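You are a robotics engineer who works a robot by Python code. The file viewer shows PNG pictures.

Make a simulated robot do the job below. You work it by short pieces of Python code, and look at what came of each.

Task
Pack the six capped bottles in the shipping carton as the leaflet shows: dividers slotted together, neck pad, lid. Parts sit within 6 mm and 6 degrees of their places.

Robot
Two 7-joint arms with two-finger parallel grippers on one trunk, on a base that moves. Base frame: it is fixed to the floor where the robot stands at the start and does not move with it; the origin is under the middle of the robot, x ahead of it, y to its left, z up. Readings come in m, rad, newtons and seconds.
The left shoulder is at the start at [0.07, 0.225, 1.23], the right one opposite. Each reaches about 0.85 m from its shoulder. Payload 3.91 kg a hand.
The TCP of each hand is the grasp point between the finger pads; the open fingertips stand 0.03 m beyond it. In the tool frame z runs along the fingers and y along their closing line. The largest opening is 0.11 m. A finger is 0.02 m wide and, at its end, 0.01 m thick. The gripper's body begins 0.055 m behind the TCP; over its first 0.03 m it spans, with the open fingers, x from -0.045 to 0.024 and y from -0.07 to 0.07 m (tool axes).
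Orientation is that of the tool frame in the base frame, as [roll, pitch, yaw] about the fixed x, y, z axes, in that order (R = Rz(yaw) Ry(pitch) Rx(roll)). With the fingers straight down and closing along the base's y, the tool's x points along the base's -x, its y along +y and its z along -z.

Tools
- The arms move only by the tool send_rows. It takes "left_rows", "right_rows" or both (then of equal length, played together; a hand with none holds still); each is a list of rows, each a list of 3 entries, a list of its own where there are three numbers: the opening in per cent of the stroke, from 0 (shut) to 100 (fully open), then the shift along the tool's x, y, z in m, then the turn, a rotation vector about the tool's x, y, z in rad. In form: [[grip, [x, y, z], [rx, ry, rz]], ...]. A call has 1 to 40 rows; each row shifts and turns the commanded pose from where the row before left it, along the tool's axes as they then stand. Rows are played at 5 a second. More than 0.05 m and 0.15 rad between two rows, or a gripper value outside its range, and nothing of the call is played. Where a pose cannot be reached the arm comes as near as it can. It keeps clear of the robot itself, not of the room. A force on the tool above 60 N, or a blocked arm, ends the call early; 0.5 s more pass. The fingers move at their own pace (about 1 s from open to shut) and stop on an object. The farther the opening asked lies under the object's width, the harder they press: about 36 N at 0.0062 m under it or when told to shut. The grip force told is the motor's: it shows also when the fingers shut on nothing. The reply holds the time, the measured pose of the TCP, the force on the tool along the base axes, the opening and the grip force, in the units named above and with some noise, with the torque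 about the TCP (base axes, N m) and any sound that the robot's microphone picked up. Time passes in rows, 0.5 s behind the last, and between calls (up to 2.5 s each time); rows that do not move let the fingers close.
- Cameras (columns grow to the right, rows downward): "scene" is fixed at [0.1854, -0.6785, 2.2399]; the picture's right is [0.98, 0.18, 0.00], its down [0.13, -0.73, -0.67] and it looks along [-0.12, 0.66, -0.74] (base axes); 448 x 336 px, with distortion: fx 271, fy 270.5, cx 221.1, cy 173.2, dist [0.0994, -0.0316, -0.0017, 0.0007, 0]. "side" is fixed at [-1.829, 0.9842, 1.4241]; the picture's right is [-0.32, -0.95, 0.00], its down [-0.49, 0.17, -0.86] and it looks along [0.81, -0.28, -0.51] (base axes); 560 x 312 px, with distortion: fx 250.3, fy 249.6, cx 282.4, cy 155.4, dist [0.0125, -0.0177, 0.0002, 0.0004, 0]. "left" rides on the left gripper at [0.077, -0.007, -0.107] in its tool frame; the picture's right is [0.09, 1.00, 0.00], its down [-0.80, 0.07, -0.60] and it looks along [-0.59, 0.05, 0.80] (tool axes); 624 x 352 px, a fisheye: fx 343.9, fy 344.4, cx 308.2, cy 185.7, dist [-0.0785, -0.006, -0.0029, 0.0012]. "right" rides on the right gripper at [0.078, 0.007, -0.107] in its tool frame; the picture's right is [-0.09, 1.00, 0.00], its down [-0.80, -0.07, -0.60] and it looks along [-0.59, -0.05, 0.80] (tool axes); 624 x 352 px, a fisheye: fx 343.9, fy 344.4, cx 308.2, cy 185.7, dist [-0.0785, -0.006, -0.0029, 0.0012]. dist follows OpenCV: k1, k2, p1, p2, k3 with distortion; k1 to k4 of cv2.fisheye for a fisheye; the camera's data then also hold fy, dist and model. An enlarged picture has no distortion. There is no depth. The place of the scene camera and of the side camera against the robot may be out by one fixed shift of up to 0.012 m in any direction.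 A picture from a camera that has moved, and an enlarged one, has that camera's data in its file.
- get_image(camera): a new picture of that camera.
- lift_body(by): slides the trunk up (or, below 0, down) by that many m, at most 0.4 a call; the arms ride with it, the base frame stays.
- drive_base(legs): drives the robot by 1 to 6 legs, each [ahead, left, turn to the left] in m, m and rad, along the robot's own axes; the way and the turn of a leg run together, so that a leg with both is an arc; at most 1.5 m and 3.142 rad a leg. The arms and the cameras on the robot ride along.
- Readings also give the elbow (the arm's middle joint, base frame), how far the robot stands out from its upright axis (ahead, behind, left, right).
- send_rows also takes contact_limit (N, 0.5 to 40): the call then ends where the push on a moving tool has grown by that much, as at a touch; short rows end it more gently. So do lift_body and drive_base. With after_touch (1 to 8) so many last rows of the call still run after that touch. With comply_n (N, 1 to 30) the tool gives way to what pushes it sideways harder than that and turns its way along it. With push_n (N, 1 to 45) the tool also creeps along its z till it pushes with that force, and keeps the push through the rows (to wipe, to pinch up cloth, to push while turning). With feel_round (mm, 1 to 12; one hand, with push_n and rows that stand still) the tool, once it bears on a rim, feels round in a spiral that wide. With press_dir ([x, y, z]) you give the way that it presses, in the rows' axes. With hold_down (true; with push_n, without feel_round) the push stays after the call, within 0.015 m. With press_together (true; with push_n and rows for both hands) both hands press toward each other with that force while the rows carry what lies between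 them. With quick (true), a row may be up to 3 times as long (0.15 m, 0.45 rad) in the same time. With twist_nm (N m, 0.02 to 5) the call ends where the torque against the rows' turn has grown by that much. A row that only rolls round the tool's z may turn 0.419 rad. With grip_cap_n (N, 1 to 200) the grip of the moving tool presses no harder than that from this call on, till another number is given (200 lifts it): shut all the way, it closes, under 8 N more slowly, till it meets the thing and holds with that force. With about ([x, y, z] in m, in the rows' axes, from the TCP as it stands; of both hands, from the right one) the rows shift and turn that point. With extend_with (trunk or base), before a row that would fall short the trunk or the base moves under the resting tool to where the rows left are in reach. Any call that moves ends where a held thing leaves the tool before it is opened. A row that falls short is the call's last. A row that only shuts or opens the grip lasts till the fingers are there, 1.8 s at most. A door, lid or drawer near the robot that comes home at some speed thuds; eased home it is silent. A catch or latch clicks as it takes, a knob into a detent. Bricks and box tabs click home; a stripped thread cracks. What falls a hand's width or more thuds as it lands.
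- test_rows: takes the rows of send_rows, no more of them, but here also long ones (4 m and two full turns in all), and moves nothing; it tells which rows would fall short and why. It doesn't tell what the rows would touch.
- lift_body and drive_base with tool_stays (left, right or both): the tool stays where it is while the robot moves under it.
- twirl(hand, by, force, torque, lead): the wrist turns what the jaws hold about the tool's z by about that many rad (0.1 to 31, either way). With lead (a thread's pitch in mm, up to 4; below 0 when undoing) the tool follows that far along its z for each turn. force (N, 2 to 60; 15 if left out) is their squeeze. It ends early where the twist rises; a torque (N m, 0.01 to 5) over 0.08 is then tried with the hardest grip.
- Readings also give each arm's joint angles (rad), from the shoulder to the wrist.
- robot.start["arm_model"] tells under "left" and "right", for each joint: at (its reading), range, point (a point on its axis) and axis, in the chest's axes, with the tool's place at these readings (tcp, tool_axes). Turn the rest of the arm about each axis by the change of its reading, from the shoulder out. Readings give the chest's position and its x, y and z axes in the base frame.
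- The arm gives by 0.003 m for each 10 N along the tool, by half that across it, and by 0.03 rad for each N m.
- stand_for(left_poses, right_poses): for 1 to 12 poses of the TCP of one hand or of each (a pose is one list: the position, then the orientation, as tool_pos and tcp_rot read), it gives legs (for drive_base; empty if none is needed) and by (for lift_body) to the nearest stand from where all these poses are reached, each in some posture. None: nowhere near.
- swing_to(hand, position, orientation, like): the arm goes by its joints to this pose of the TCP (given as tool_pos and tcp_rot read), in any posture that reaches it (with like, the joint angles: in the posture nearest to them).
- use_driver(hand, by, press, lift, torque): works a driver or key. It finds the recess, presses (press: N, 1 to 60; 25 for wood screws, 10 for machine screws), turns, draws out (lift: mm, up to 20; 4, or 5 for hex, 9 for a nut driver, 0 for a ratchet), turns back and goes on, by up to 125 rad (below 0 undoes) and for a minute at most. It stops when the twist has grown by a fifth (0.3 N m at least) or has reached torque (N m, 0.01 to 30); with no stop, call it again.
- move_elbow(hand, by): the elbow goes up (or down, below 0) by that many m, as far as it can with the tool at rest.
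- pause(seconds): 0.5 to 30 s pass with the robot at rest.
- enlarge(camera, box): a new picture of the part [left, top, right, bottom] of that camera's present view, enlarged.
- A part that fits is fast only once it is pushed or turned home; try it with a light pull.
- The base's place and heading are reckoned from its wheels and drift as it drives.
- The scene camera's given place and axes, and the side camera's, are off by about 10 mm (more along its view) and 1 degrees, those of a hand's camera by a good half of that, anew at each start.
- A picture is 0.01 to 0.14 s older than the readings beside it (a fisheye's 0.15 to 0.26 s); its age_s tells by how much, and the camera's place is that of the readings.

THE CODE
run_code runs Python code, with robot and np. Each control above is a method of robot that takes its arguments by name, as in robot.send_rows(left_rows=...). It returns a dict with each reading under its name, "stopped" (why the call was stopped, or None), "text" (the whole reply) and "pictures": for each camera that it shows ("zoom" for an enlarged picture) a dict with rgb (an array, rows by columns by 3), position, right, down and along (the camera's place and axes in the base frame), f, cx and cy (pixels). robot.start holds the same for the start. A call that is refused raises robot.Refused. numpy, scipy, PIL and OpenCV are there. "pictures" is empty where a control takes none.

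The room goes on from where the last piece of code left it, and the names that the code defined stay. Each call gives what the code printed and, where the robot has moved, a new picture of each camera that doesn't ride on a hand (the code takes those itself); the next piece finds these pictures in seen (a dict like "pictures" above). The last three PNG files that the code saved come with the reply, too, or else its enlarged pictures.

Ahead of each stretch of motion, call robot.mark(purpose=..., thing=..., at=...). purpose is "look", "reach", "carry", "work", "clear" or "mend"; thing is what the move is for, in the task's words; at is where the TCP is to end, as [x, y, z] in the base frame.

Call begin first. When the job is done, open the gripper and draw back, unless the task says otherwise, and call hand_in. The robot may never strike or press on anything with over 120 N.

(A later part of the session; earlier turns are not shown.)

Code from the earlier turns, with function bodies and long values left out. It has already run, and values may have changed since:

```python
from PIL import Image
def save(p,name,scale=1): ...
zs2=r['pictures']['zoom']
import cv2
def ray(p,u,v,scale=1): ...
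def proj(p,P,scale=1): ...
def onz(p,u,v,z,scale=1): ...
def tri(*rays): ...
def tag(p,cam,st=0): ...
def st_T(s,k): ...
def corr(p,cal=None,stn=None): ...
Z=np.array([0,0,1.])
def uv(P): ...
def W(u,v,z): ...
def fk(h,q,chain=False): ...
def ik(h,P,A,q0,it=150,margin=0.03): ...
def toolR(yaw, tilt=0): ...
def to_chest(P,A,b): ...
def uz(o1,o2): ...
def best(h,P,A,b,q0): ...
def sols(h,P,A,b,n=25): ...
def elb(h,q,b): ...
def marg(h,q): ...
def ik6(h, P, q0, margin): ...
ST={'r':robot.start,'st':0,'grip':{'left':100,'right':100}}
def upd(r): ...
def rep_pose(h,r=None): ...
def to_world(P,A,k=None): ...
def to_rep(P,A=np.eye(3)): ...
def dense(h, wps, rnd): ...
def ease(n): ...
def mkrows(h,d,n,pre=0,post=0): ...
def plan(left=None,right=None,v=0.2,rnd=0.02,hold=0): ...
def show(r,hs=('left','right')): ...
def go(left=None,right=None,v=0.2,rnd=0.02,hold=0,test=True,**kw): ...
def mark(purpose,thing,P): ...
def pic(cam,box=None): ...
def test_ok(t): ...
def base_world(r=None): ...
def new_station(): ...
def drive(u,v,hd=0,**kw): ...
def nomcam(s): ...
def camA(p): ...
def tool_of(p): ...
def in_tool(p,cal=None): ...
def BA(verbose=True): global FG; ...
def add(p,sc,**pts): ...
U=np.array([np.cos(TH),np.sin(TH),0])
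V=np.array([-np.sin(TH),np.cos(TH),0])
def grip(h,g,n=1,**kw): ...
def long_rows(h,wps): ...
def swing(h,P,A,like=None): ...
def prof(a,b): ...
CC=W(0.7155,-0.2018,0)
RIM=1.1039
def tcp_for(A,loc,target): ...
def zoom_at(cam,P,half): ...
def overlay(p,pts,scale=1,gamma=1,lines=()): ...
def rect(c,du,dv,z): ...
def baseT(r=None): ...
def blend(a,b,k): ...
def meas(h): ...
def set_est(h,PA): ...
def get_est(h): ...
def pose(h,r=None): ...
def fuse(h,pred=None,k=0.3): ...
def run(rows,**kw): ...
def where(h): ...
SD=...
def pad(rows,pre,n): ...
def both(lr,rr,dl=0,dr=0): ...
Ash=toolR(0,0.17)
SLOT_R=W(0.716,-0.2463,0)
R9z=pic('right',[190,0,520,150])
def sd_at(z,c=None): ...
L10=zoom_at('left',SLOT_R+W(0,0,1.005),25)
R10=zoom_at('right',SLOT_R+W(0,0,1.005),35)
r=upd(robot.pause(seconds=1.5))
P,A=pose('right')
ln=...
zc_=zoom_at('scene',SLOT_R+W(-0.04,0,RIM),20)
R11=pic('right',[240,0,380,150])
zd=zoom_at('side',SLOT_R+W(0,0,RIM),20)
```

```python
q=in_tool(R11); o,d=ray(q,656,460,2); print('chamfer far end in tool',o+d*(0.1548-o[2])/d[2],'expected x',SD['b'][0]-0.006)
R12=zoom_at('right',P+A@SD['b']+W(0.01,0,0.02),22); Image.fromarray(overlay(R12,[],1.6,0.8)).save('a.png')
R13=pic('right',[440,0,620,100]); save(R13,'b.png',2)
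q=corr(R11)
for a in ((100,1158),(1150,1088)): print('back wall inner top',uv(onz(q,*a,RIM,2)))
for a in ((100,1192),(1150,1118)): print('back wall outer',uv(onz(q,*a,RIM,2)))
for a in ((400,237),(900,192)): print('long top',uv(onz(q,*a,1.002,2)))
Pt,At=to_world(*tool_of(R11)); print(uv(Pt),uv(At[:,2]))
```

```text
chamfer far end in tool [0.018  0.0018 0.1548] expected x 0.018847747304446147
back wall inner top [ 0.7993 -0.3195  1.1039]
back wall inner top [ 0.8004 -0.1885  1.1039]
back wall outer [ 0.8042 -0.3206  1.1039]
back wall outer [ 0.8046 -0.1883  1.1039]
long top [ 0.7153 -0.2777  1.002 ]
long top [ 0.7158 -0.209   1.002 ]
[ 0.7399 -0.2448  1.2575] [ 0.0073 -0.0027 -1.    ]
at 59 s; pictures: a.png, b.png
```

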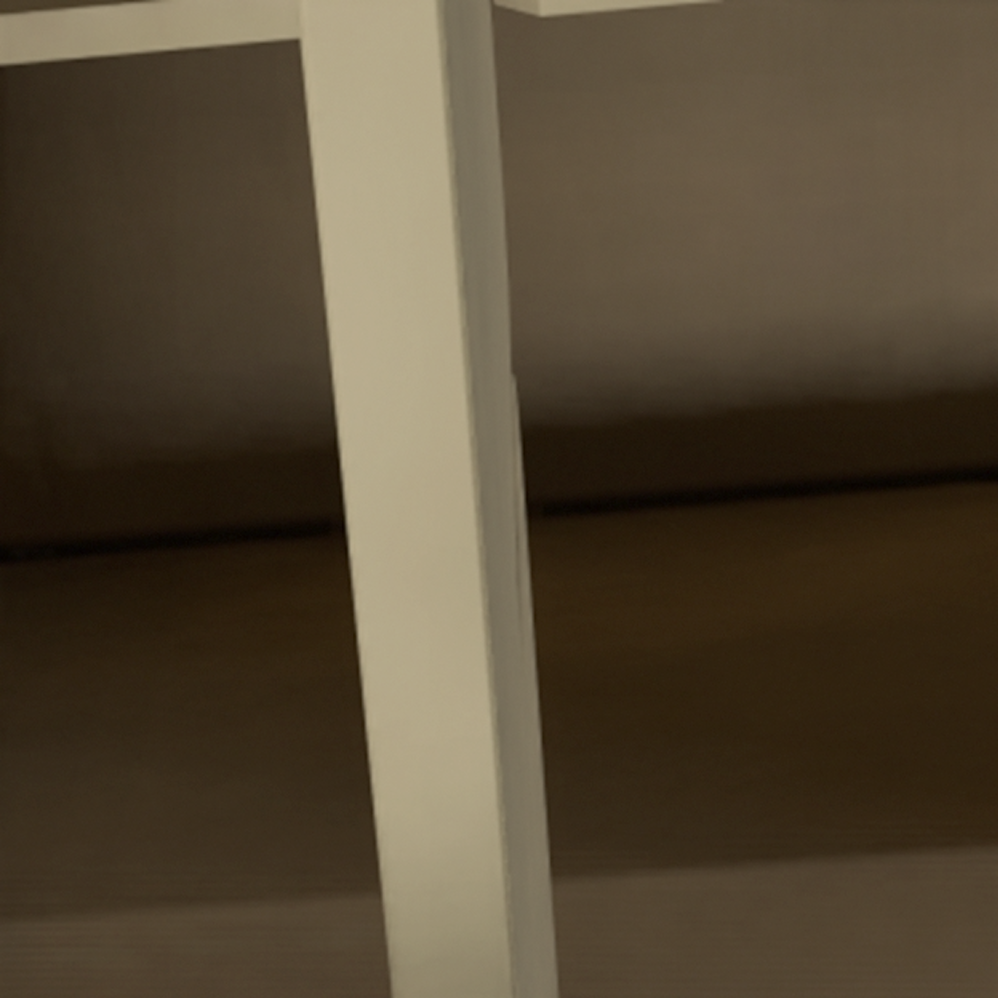

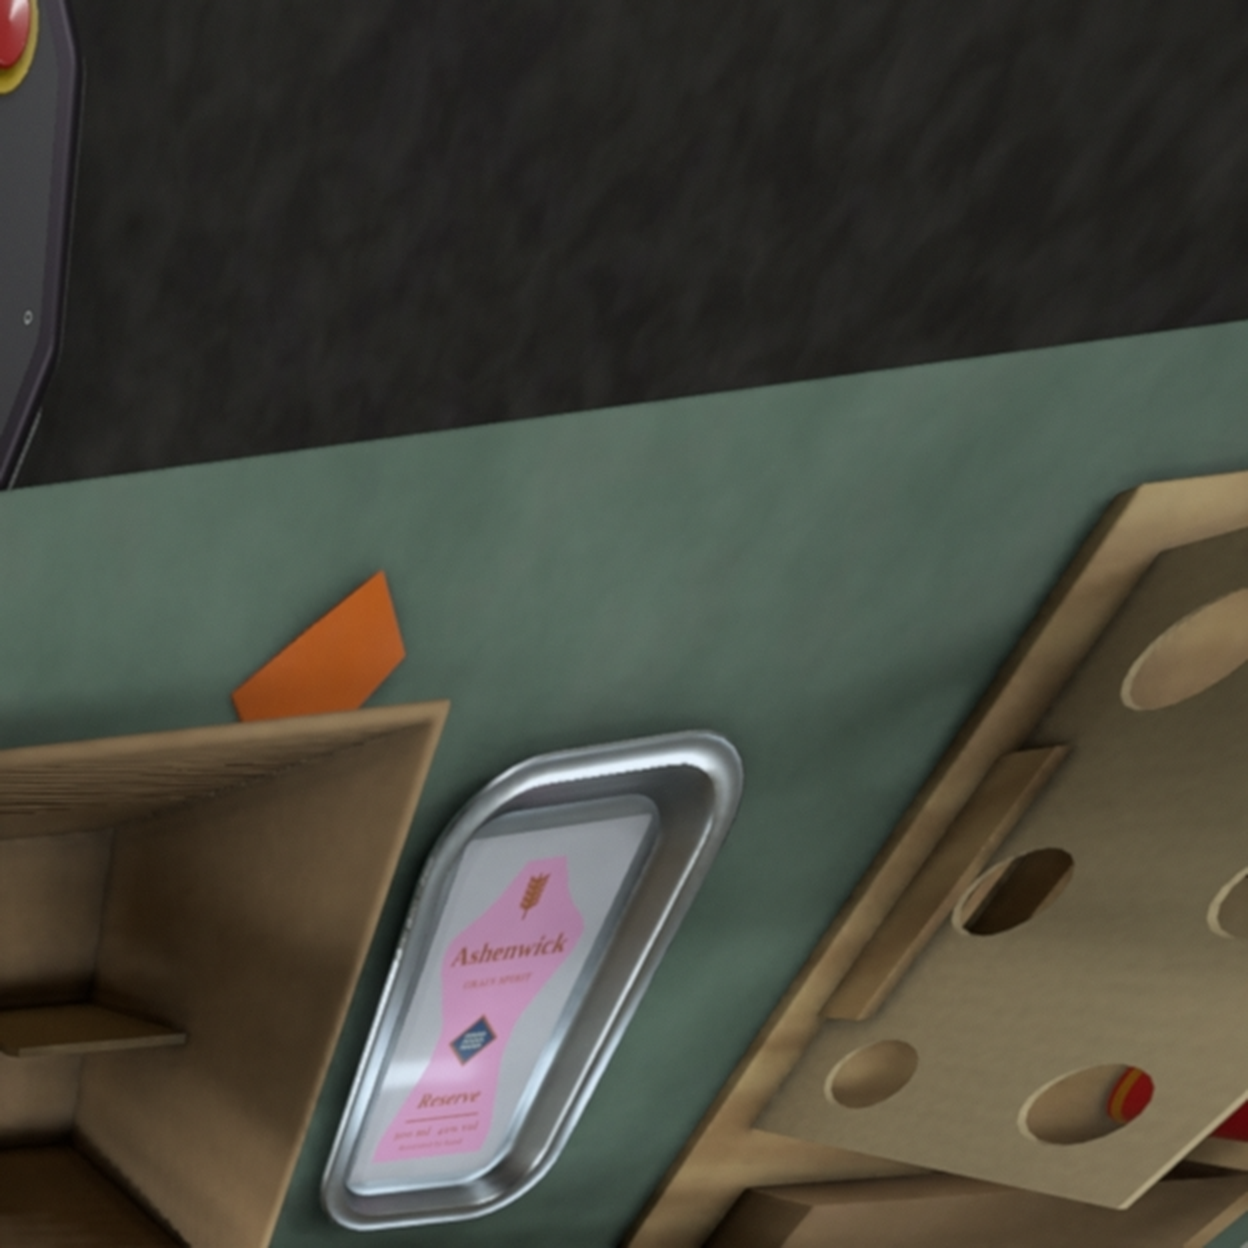

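```python
for a in ((671,215),(1226,166)): print('chamfer',uv(onz(q,*a,1.002,2)))
print('bottom centre by this camera pose',uv(Pt+At@SD['b']))
SLOT_R=W(0.7143,-0.2458,0); Ash=toolR(0,0.0)
r=go(right=[sd_at(RIM+0.001),sd_at(RIM-0.012)],v=0.015,rnd=0.0005,contact_limit=3)
```

```text
chamfer [ 0.7159 -0.2403  1.002 ]
chamfer [ 0.7165 -0.1651  1.002 ]
bottom centre by this camera pose [ 0.7162 -0.2452  1.1025]
t 60.5 stopped: stopped in row 5 (right hand): the force on the tool changed by as much as was asked; the commanded pose now lies on the row's line, as far along as the tool got
  right [ 0.7429 -0.247   1.2587] zdir [-0.001 -0.004 -1.   ] yaw 0.17 F [-0.6  0.5 -0.2] T [0.   0.01 0.  ] open 0.003 35.9 q [ 2.09 -0.05 -2.17  1.14 -1.22  0.72  2.72]
  base [0.2623, -0.144, 0.412] chest [0.2638, -0.1411, 1.4285] ["right joints allow a turn about the tool's z of: [0.349, -6.109]", "stopped in row 5 (right hand): the force on the tool changed by as much as was asked; the commanded pose now lies on the row's line, as far along as the tool got"]
  off right [ 2.8 -1.1 11.8] [-2.8  1.1  2.7]
  est right [ 0.742  -0.2469  1.2585] zdir [-0.0011 -0.0028 -1.    ] yaw 0.15
at 60 s; pictures: scene, side
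```

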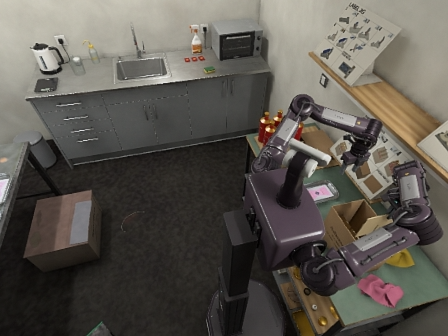

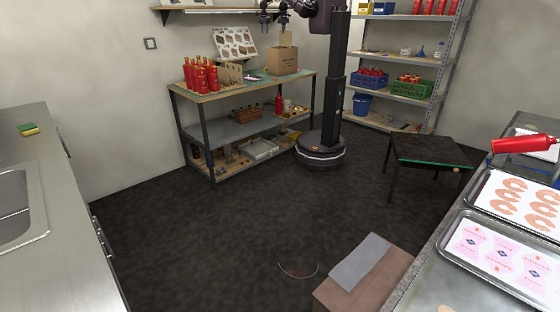

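```python
def fixed_pic(h,box=None):
    p=pic(h,box); return p
R14=pic('right',[240,0,380,150]); save(R14,'a.png',2)
P,A=pose('right')
ln=rect(CC,0.086,0.13,RIM)+[(P+A@SD[a]+W(0,0.002,0),P+A@SD[b]+W(0,0.002,0)) for a,b in (('bN','bF'),('bN','tN'),('bF','tF'))]+[(W(0.716,-0.33,1.002),W(0.716,-0.074,1.002))]
zc_=zoom_at('scene',SLOT_R+W(-0.04,0,RIM),20); Image.fromarray(overlay(zc_,[P+A@SD['b']],3,0.7,ln)).save('b.png')
Pt,At=to_world(*tool_of(R14)); print(uv(Pt),uv(At[:,2]))
```

```text
[ 0.741  -0.2468  1.2582] [-0.0011 -0.0019 -1.    ]
at 60 s; pictures: a.png, b.png
```

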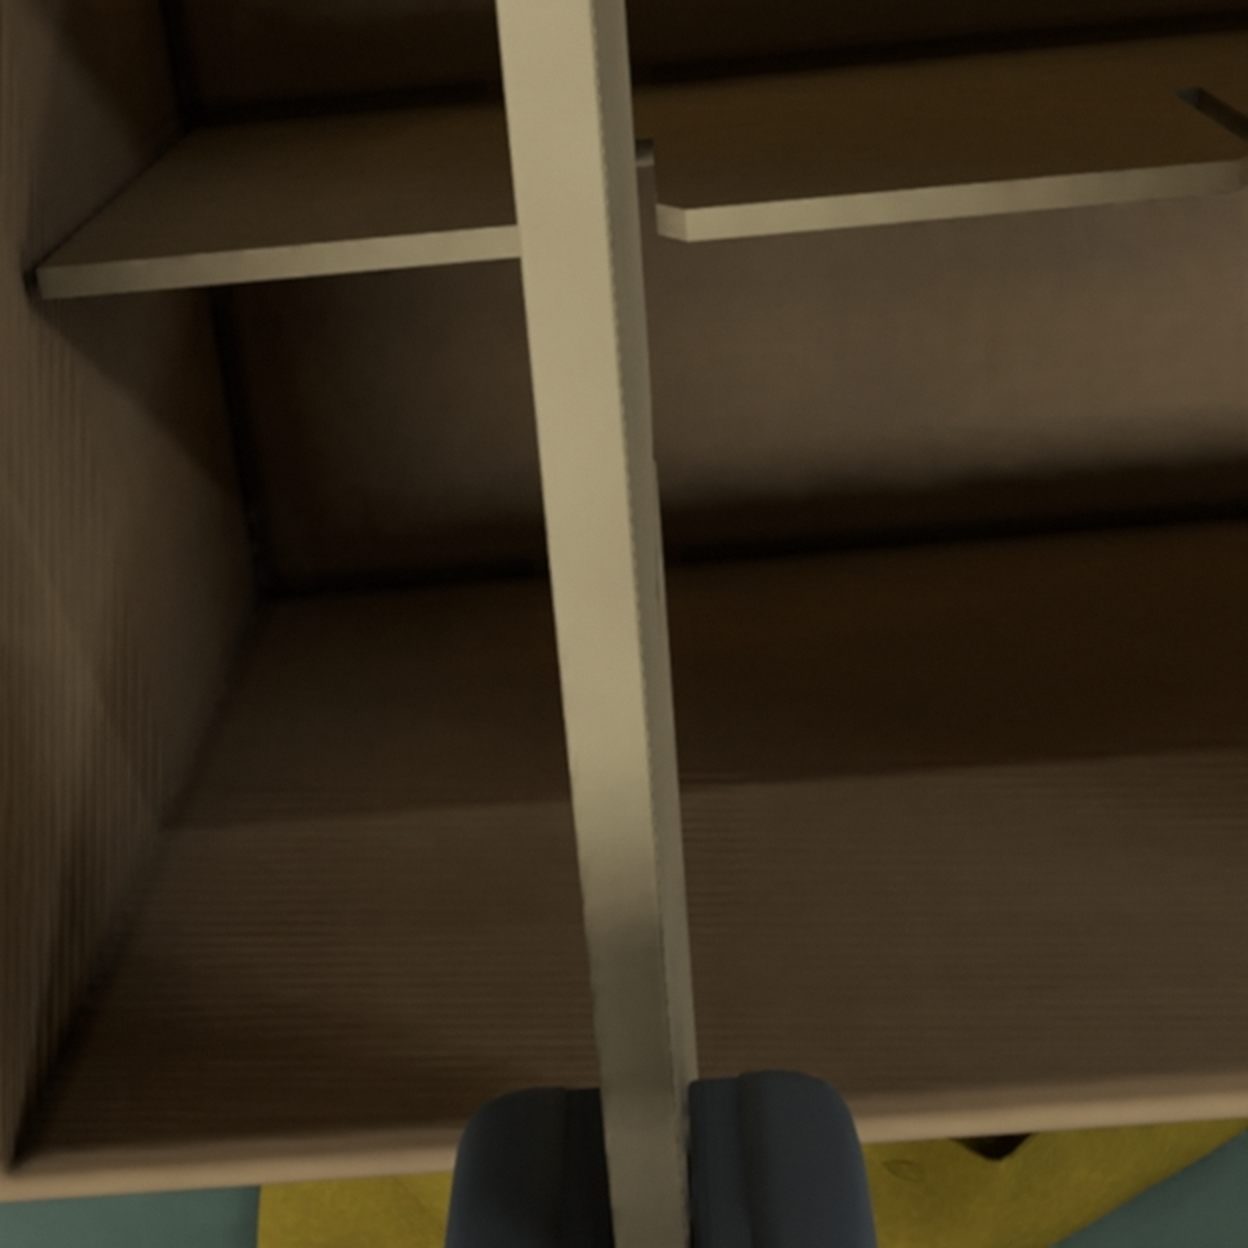

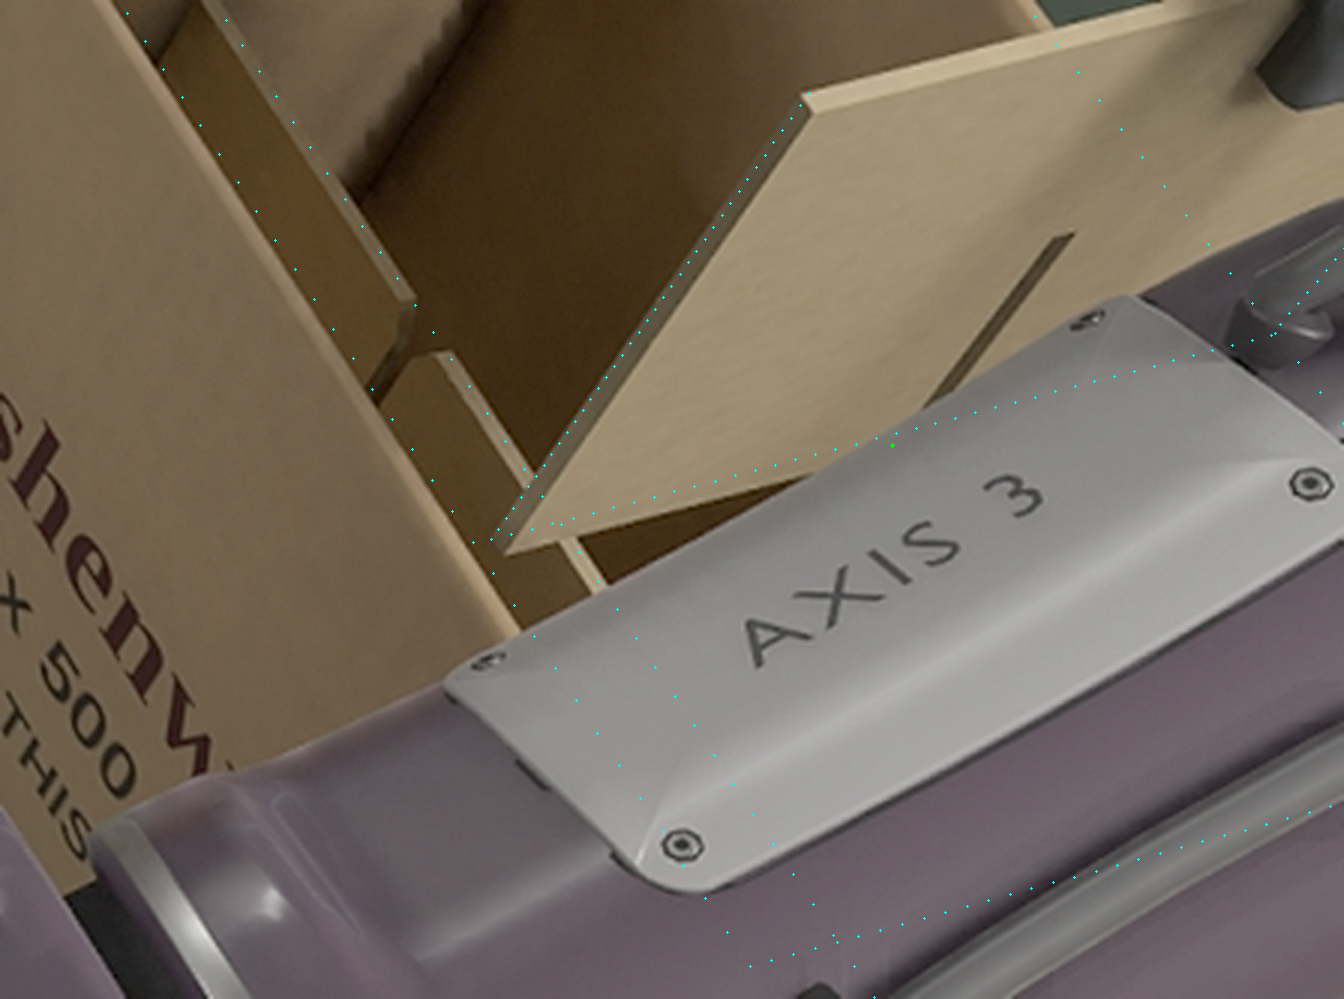

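```python
def projv(q,Pw):
    d=Pw-q['position']; c=np.stack([d@q['right'],d@q['down'],d@q['along']],-1); m=q.get('model')
    if m=='fisheye':
        r=np.hypot(c[...,0],c[...,1]); t=np.arctan2(r,c[...,2]); k=q['dist']; td=t*(1+k[0]*t**2+k[1]*t**4+k[2]*t**6+k[3]*t**8); x=c[...,0]/r*td; y=c[...,1]/r*td
    else: x=c[...,0]/c[...,2]; y=c[...,1]/c[...,2]
    return x*q['f']+q['cx'],y*q.get('fy',q['f'])+q['cy']
def ortho(p,z,ur,vr,k=4,gamma=0.8,lines=(),pts=()):
    # seen from the robot: u up, v to the left; k px per mm
    us=np.arange(ur[1],ur[0],-0.001/k); vs=np.arange(vr[1],vr[0],-0.001/k)
    Pw=us[:,None,None]*U+vs[None,:,None]*V+z*Z; x,y=projv(corr(p) if 'done' not in p else p,Pw)
    im=cv2.remap(p['rgb'].astype('uint8'),x.astype('float32'),y.astype('float32'),cv2.INTER_CUBIC)
    im=(np.clip((im/255.)**gamma,0,1)*255).astype('uint8')
    px=lambda X:(int(round((vr[1]-X@V)*1000*k)),int(round((ur[1]-X@U)*1000*k)))
    for a,b in lines:
        for f in np.linspace(0,1,40): cv2.circle(im,px(a+(b-a)*f),1,(0,255,255),-1)
    for X in pts: cv2.circle(im,px(X),2,(0,255,0),-1)
    return im
Sn=pic('scene',[335,195,405,265])
ims=[ortho(p,RIM,(0.61,0.82),(-0.35,-0.05),2.5,0.7,rect(CC,0.086,0.13,RIM)) for p in (zs2,Sn)]
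Rn=pic('right',[190,0,520,150])
ims2=[ortho(p,RIM,(0.61,0.82),(-0.35,-0.05),2.5,0.7,rect(CC,0.086,0.13,RIM)) for p in (R9z,Rn)]
Image.fromarray(np.vstack([np.hstack(ims),np.hstack(ims2)])).save('a.png')
```

```text
at 60 s; pictures: a.png
```

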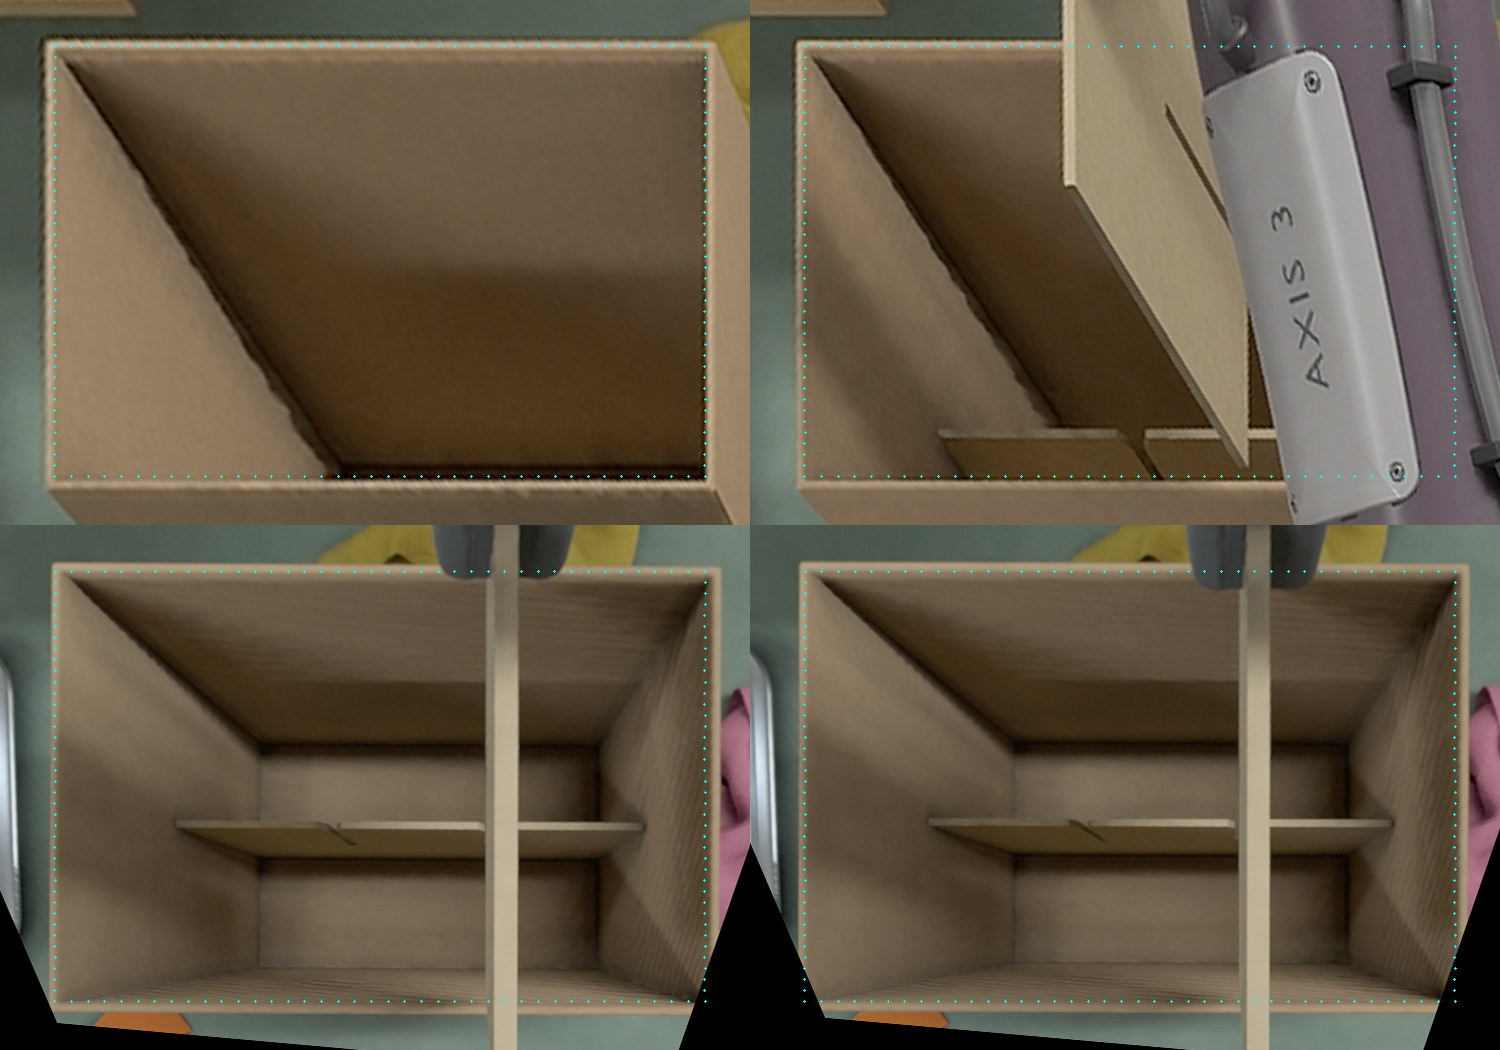

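```python
P,A=pose('right')
r=go(right=[(P+W(-0.001,0,0.002),A),(P+W(-0.003,0.0005,0.002),A),(P+W(-0.003,0.0005,-0.012),A)],v=0.012,rnd=0.0005,contact_limit=3)
Sn=pic('scene',[345,215,390,260]); Rn=pic('right',[240,0,380,150]); save(Rn,'b.png',2)
Image.fromarray(ortho(Sn,RIM,(0.61,0.73),(-0.30,-0.15),6,0.7,rect(CC,0.086,0.13,RIM))).save('a.png')
```

```text
t 62.7 stopped: None
  right [ 0.7374 -0.2443  1.2479] zdir [-0.002 -0.003 -1.   ] yaw 0.17 F [ 0.5 -0.  -1.1] T [ 0.01 -0.04  0.01] open 0.003 36.0 q [ 2.07 -0.04 -2.15  1.17 -1.21  0.69  2.74]
  base [0.2623, -0.144, 0.412] chest [0.2636, -0.1412, 1.4285] ["right joints allow a turn about the tool's z of: [0.349, -6.109]"]
  off right [-1.9  1.7  0.6] [ 1.9  1.8 -0.8]
  est right [ 0.7384 -0.2459  1.2467] zdir [-0.0016 -0.0022 -1.    ] yaw 0.14
at 63 s; pictures: scene, side, b.png, a.png
```

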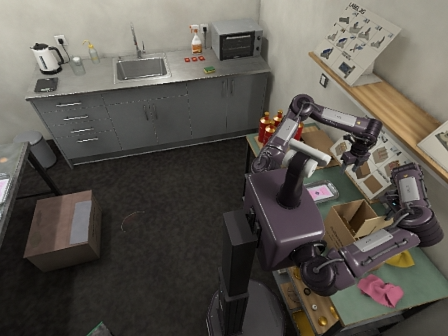

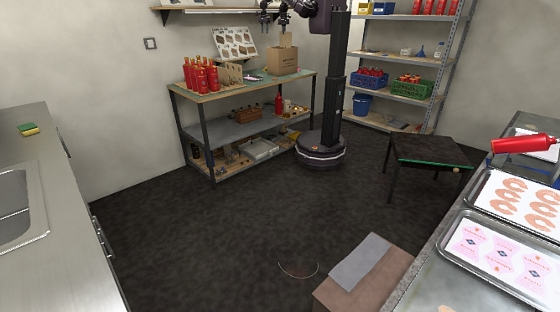

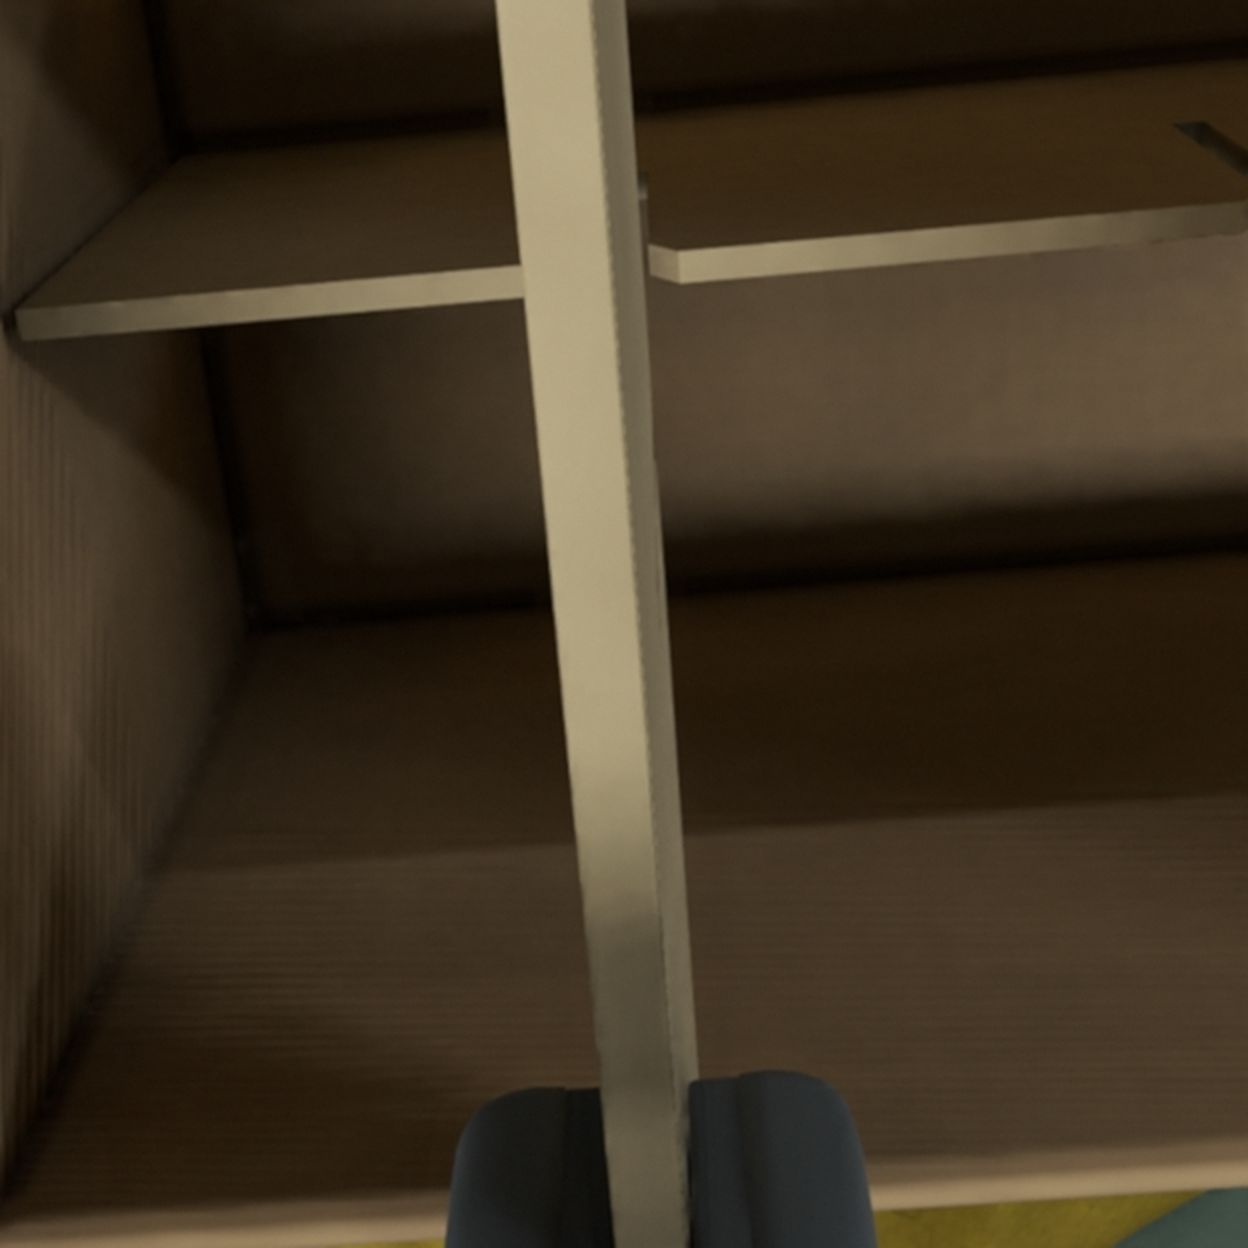

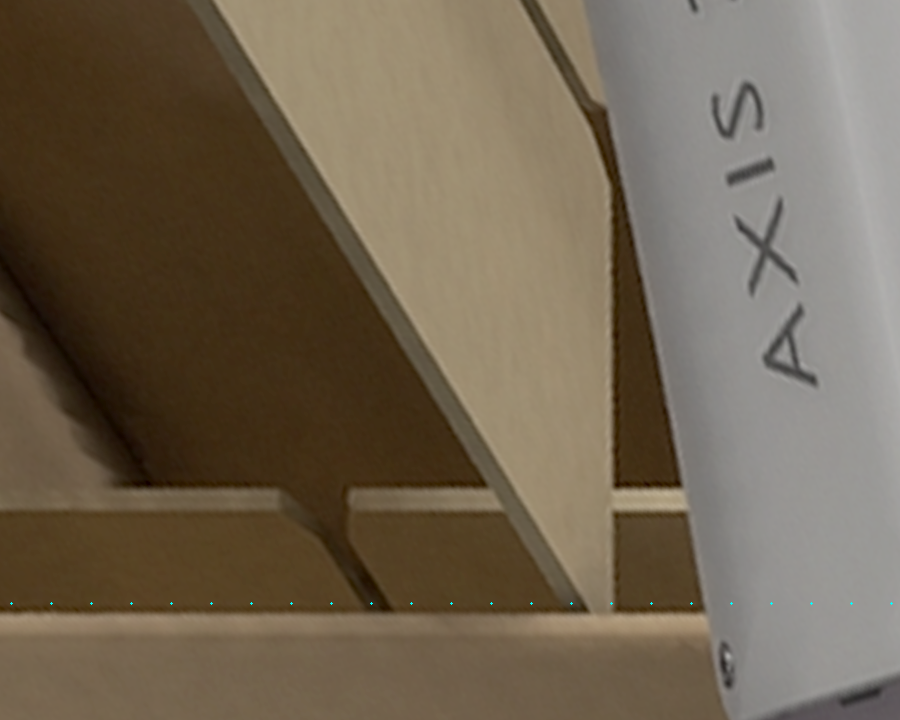

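```python
P,A=pose('right'); zb=(P+A@SD['b'])[2]
r=go(right=[(P+W(0.0005,0,1.009-zb),A)],v=0.06,hold=1)
P,A=pose('right')
for n in ('bN','b','bF'): print(n,uv(P+A@SD[n]))
L10=zoom_at('left',SLOT_R+W(0,0,1.005),25); Image.fromarray(overlay(L10,[],1.6,0.7)).save('a.png')
R10=zoom_at('right',SLOT_R+W(0,0,1.005),30); Image.fromarray(overlay(R10,[],1.6,0.7)).save('b.png')
```

```text
t 65.0 stopped: None
  right [ 0.737  -0.2445  1.1639] zdir [-0.002 -0.003 -1.   ] yaw 0.17 F [-0.3 -0.3  0.2] T [-0.   -0.01  0.  ] open 0.003 36.1 q [ 1.86 -0.02 -2.1   1.14 -1.19  0.48  2.72]
  base [0.2623, -0.144, 0.412] chest [0.2647, -0.1413, 1.4279] ["right joints allow a turn about the tool's z of: [0.349, -6.109]"]
  off right [-1.3  0.4 -0.5] [ 0.1  0.8 -0.7]
  est right [ 0.7385 -0.2458  1.1636] zdir [-0.0018 -0.0022 -1.    ] yaw 0.13
bN [ 0.6294 -0.2463  1.0093]
b [ 0.7134 -0.2461  1.0088]
bF [ 0.7974 -0.246   1.0084]
at 65 s; pictures: scene, side, a.png, b.png
```

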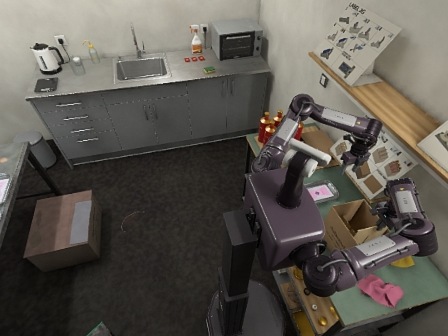

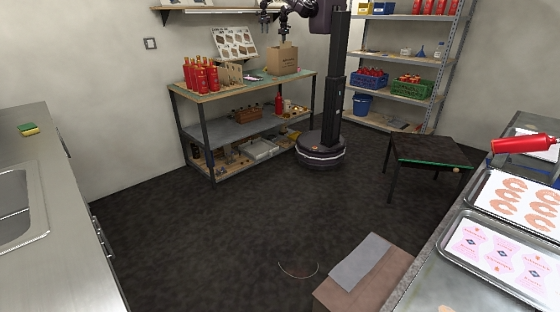

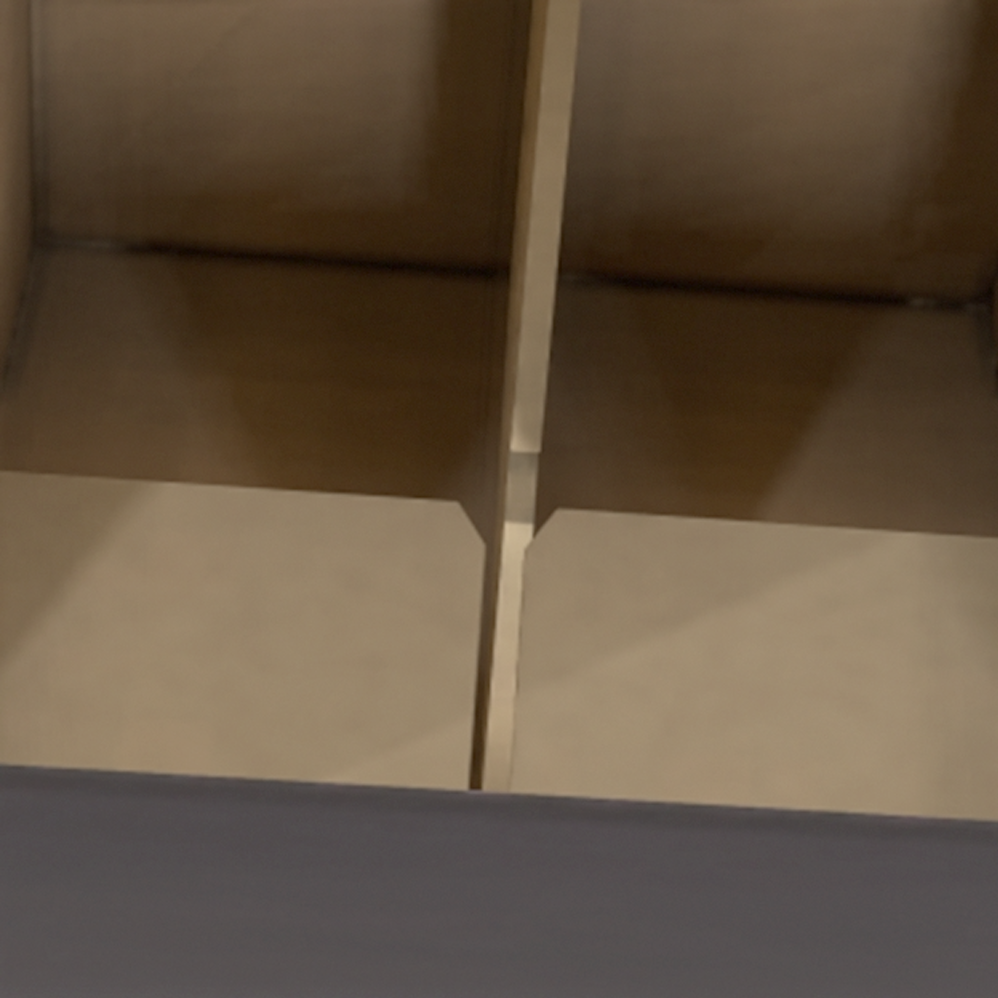

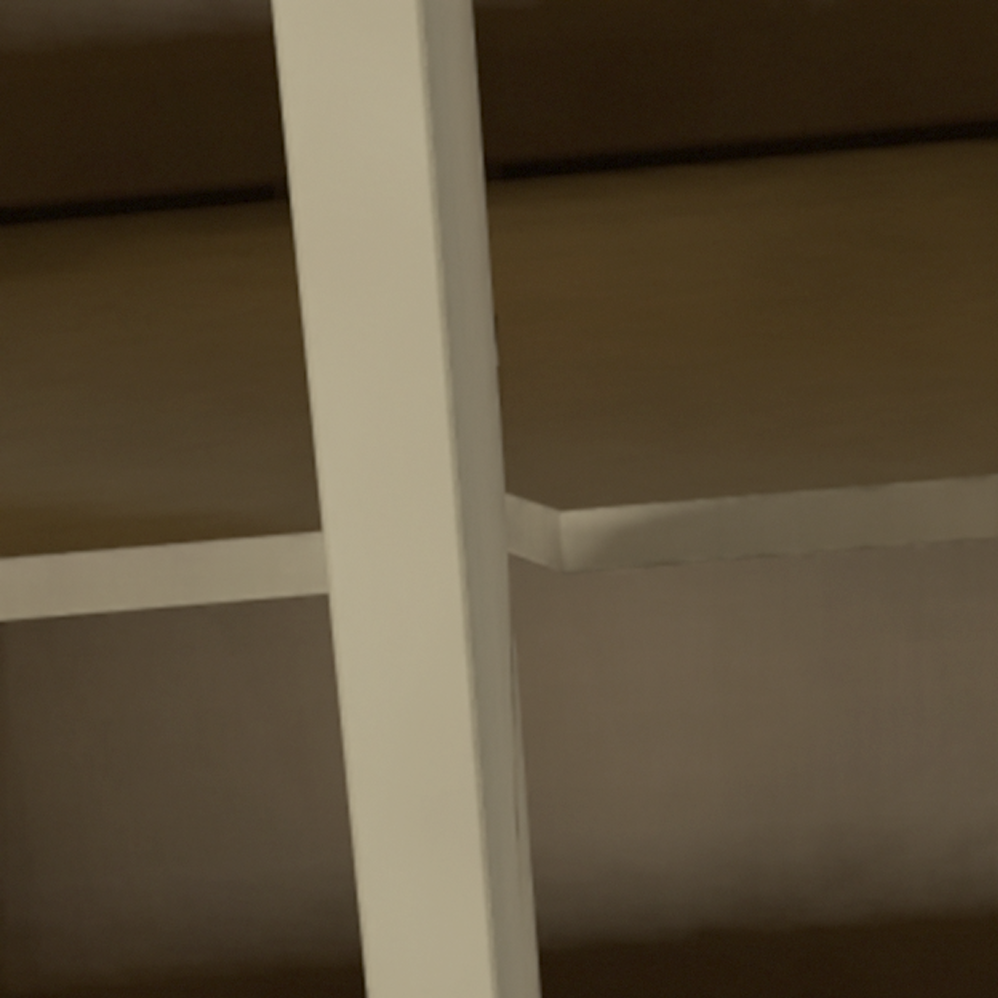

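```python
mark('work','short divider',W(0.74,-0.2465,1.007))
P,A=pose('right'); d=W(0.0013,-0.0007,0)
r=go(right=[(P+d+W(0,0,-0.004),A),(P+d+W(0,0,-0.04),A)],v=0.025,rnd=0.001,contact_limit=4)
L10=zoom_at('left',SLOT_R+W(0,0,0.99),40); Image.fromarray(overlay(L10,[],1.6,0.7)).save('a.png')
R10=pic('right'); save(R10,'b.png',2)
```

```text
t 67.6 stopped: None
  right [ 0.7391 -0.2455  1.1222] zdir [-0.002 -0.003 -1.   ] yaw 0.17 F [-0.6  0.4 -1.5] T [ 0.   -0.01  0.02] open 0.003 36.1 q [ 1.75 -0.02 -2.09  1.08 -1.18  0.4   2.69]
  base [0.2623, -0.144, 0.412] chest [0.2649, -0.142, 1.4297] ["right joints allow a turn about the tool's z of: [0.524, -6.109]"]
  off right [-1.2  0.9 -1.1] [0.1 0.4 0.3]
  est right [ 0.7394 -0.2462  1.1232] zdir [-0.002  -0.0021 -1.    ] yaw 0.13
at 68 s; pictures: scene, side, a.png, b.png
```

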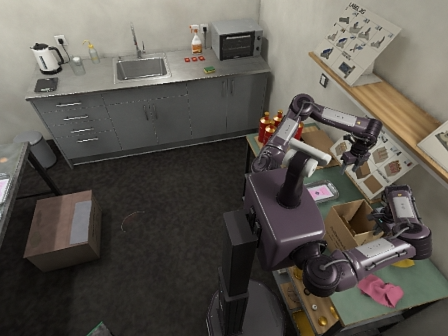

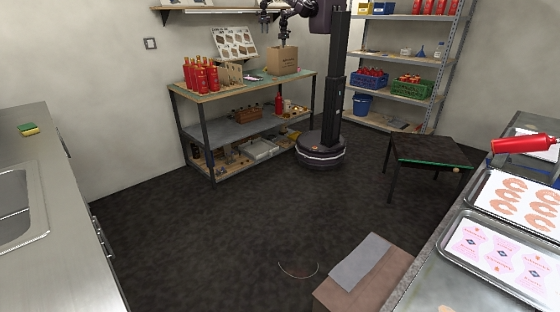

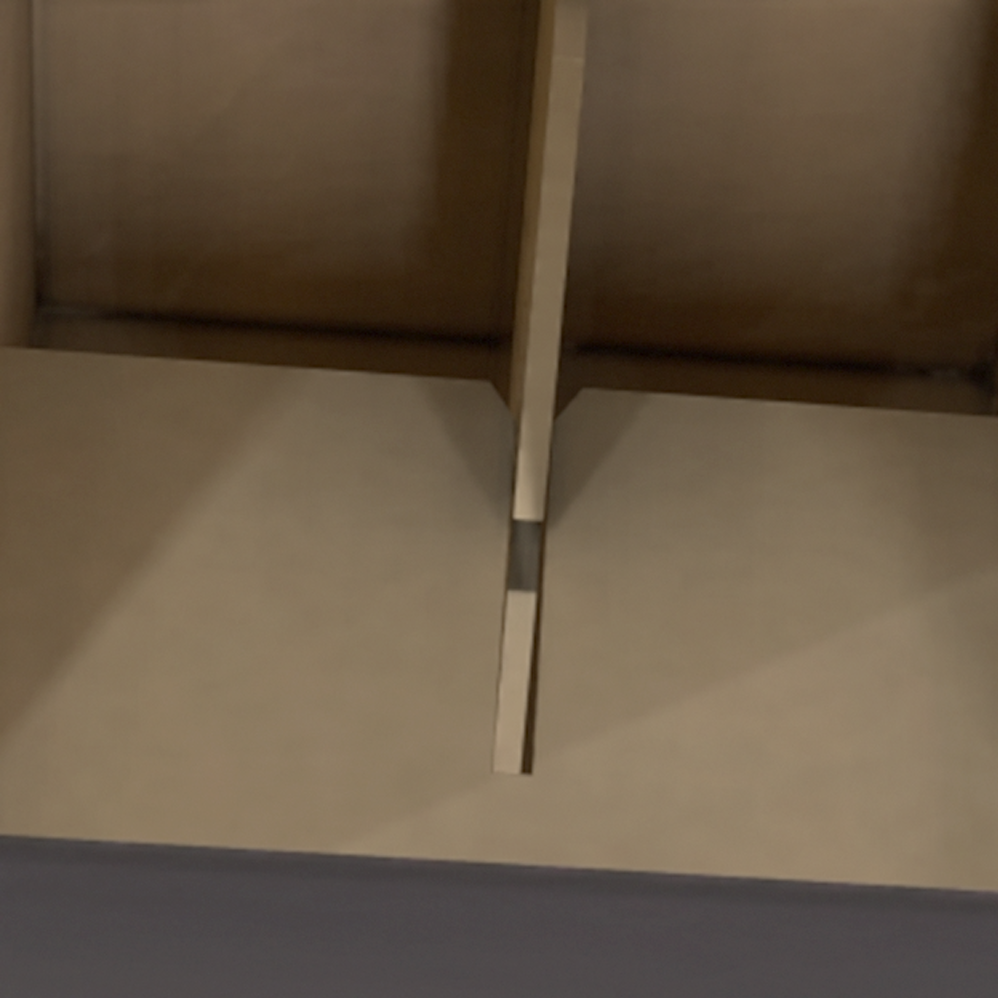

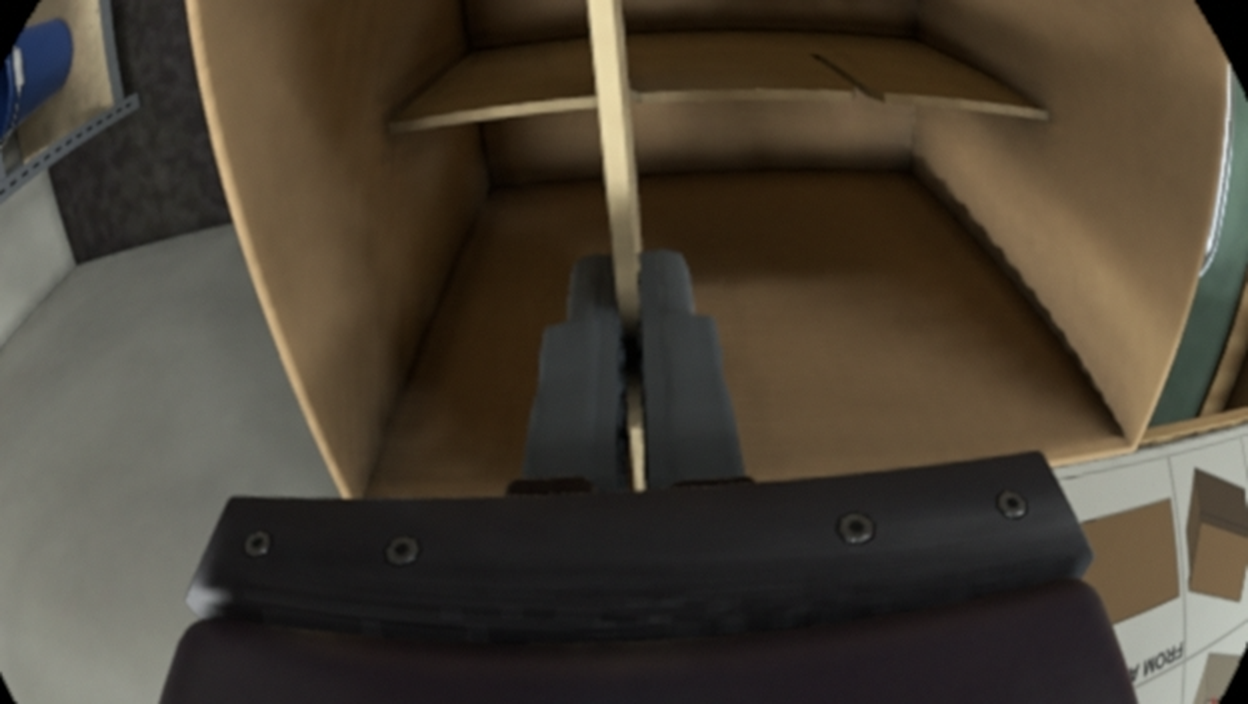

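```python
def down_rows(h,steps,side=None):
    P,A=pose(h); rows=[]
    for i,s in enumerate(steps):
        d=-s*Z+(side/3 if side is not None and i<3 else 0)
        rows.append([ST['grip'][h],(A.T@d).tolist(),[0,0,0]])
    return {h+'_rows':rows}
r=run(down_rows('right',[0.005]*21+[0.0017]*10,W(-0.0004,0,0)),contact_limit=4)
P,A=pose('right')
for n in ('bN','b','bF'): print(n,uv(P+A@SD[n]))
R10=pic('right'); save(R10,'b.png',2); save(pic('left'),'a.png',2)
```

```text
t 74.2 stopped: stopped in row 31 (right hand): the force on the tool changed by as much as was asked; the commanded pose now lies on the row's line, as far along as the tool got
  right [ 0.7392 -0.246   1.0071] zdir [-0.006 -0.003 -1.   ] yaw 0.06 F [-0.5 -0.6  0. ] T [ 0.01  0.12 -0.01] open 0.003 35.9 q [ 1.48 -0.1  -2.1   0.83 -1.11  0.27  2.57]
  base [0.2623, -0.144, 0.412] chest [0.2651, -0.1409, 1.4243] ["right joints allow a turn about the tool's z of: [0.873, -5.934]", "stopped in row 31 (right hand): the force on the tool changed by as much as was asked; the commanded pose now lies on the row's line, as far along as the tool got"]
  off right [0.4 0.9 5.6] [ 0.8  4.4 -1. ]
  est right [ 0.7394 -0.2452  1.0068] zdir [-0.0064 -0.0014 -1.    ] yaw 0.08
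bN [ 0.6296 -0.2456  0.853 ]
b [ 0.7136 -0.2455  0.8522]
bF [ 0.7976 -0.2454  0.8514]
at 74 s; pictures: scene, side, b.png, a.png
```

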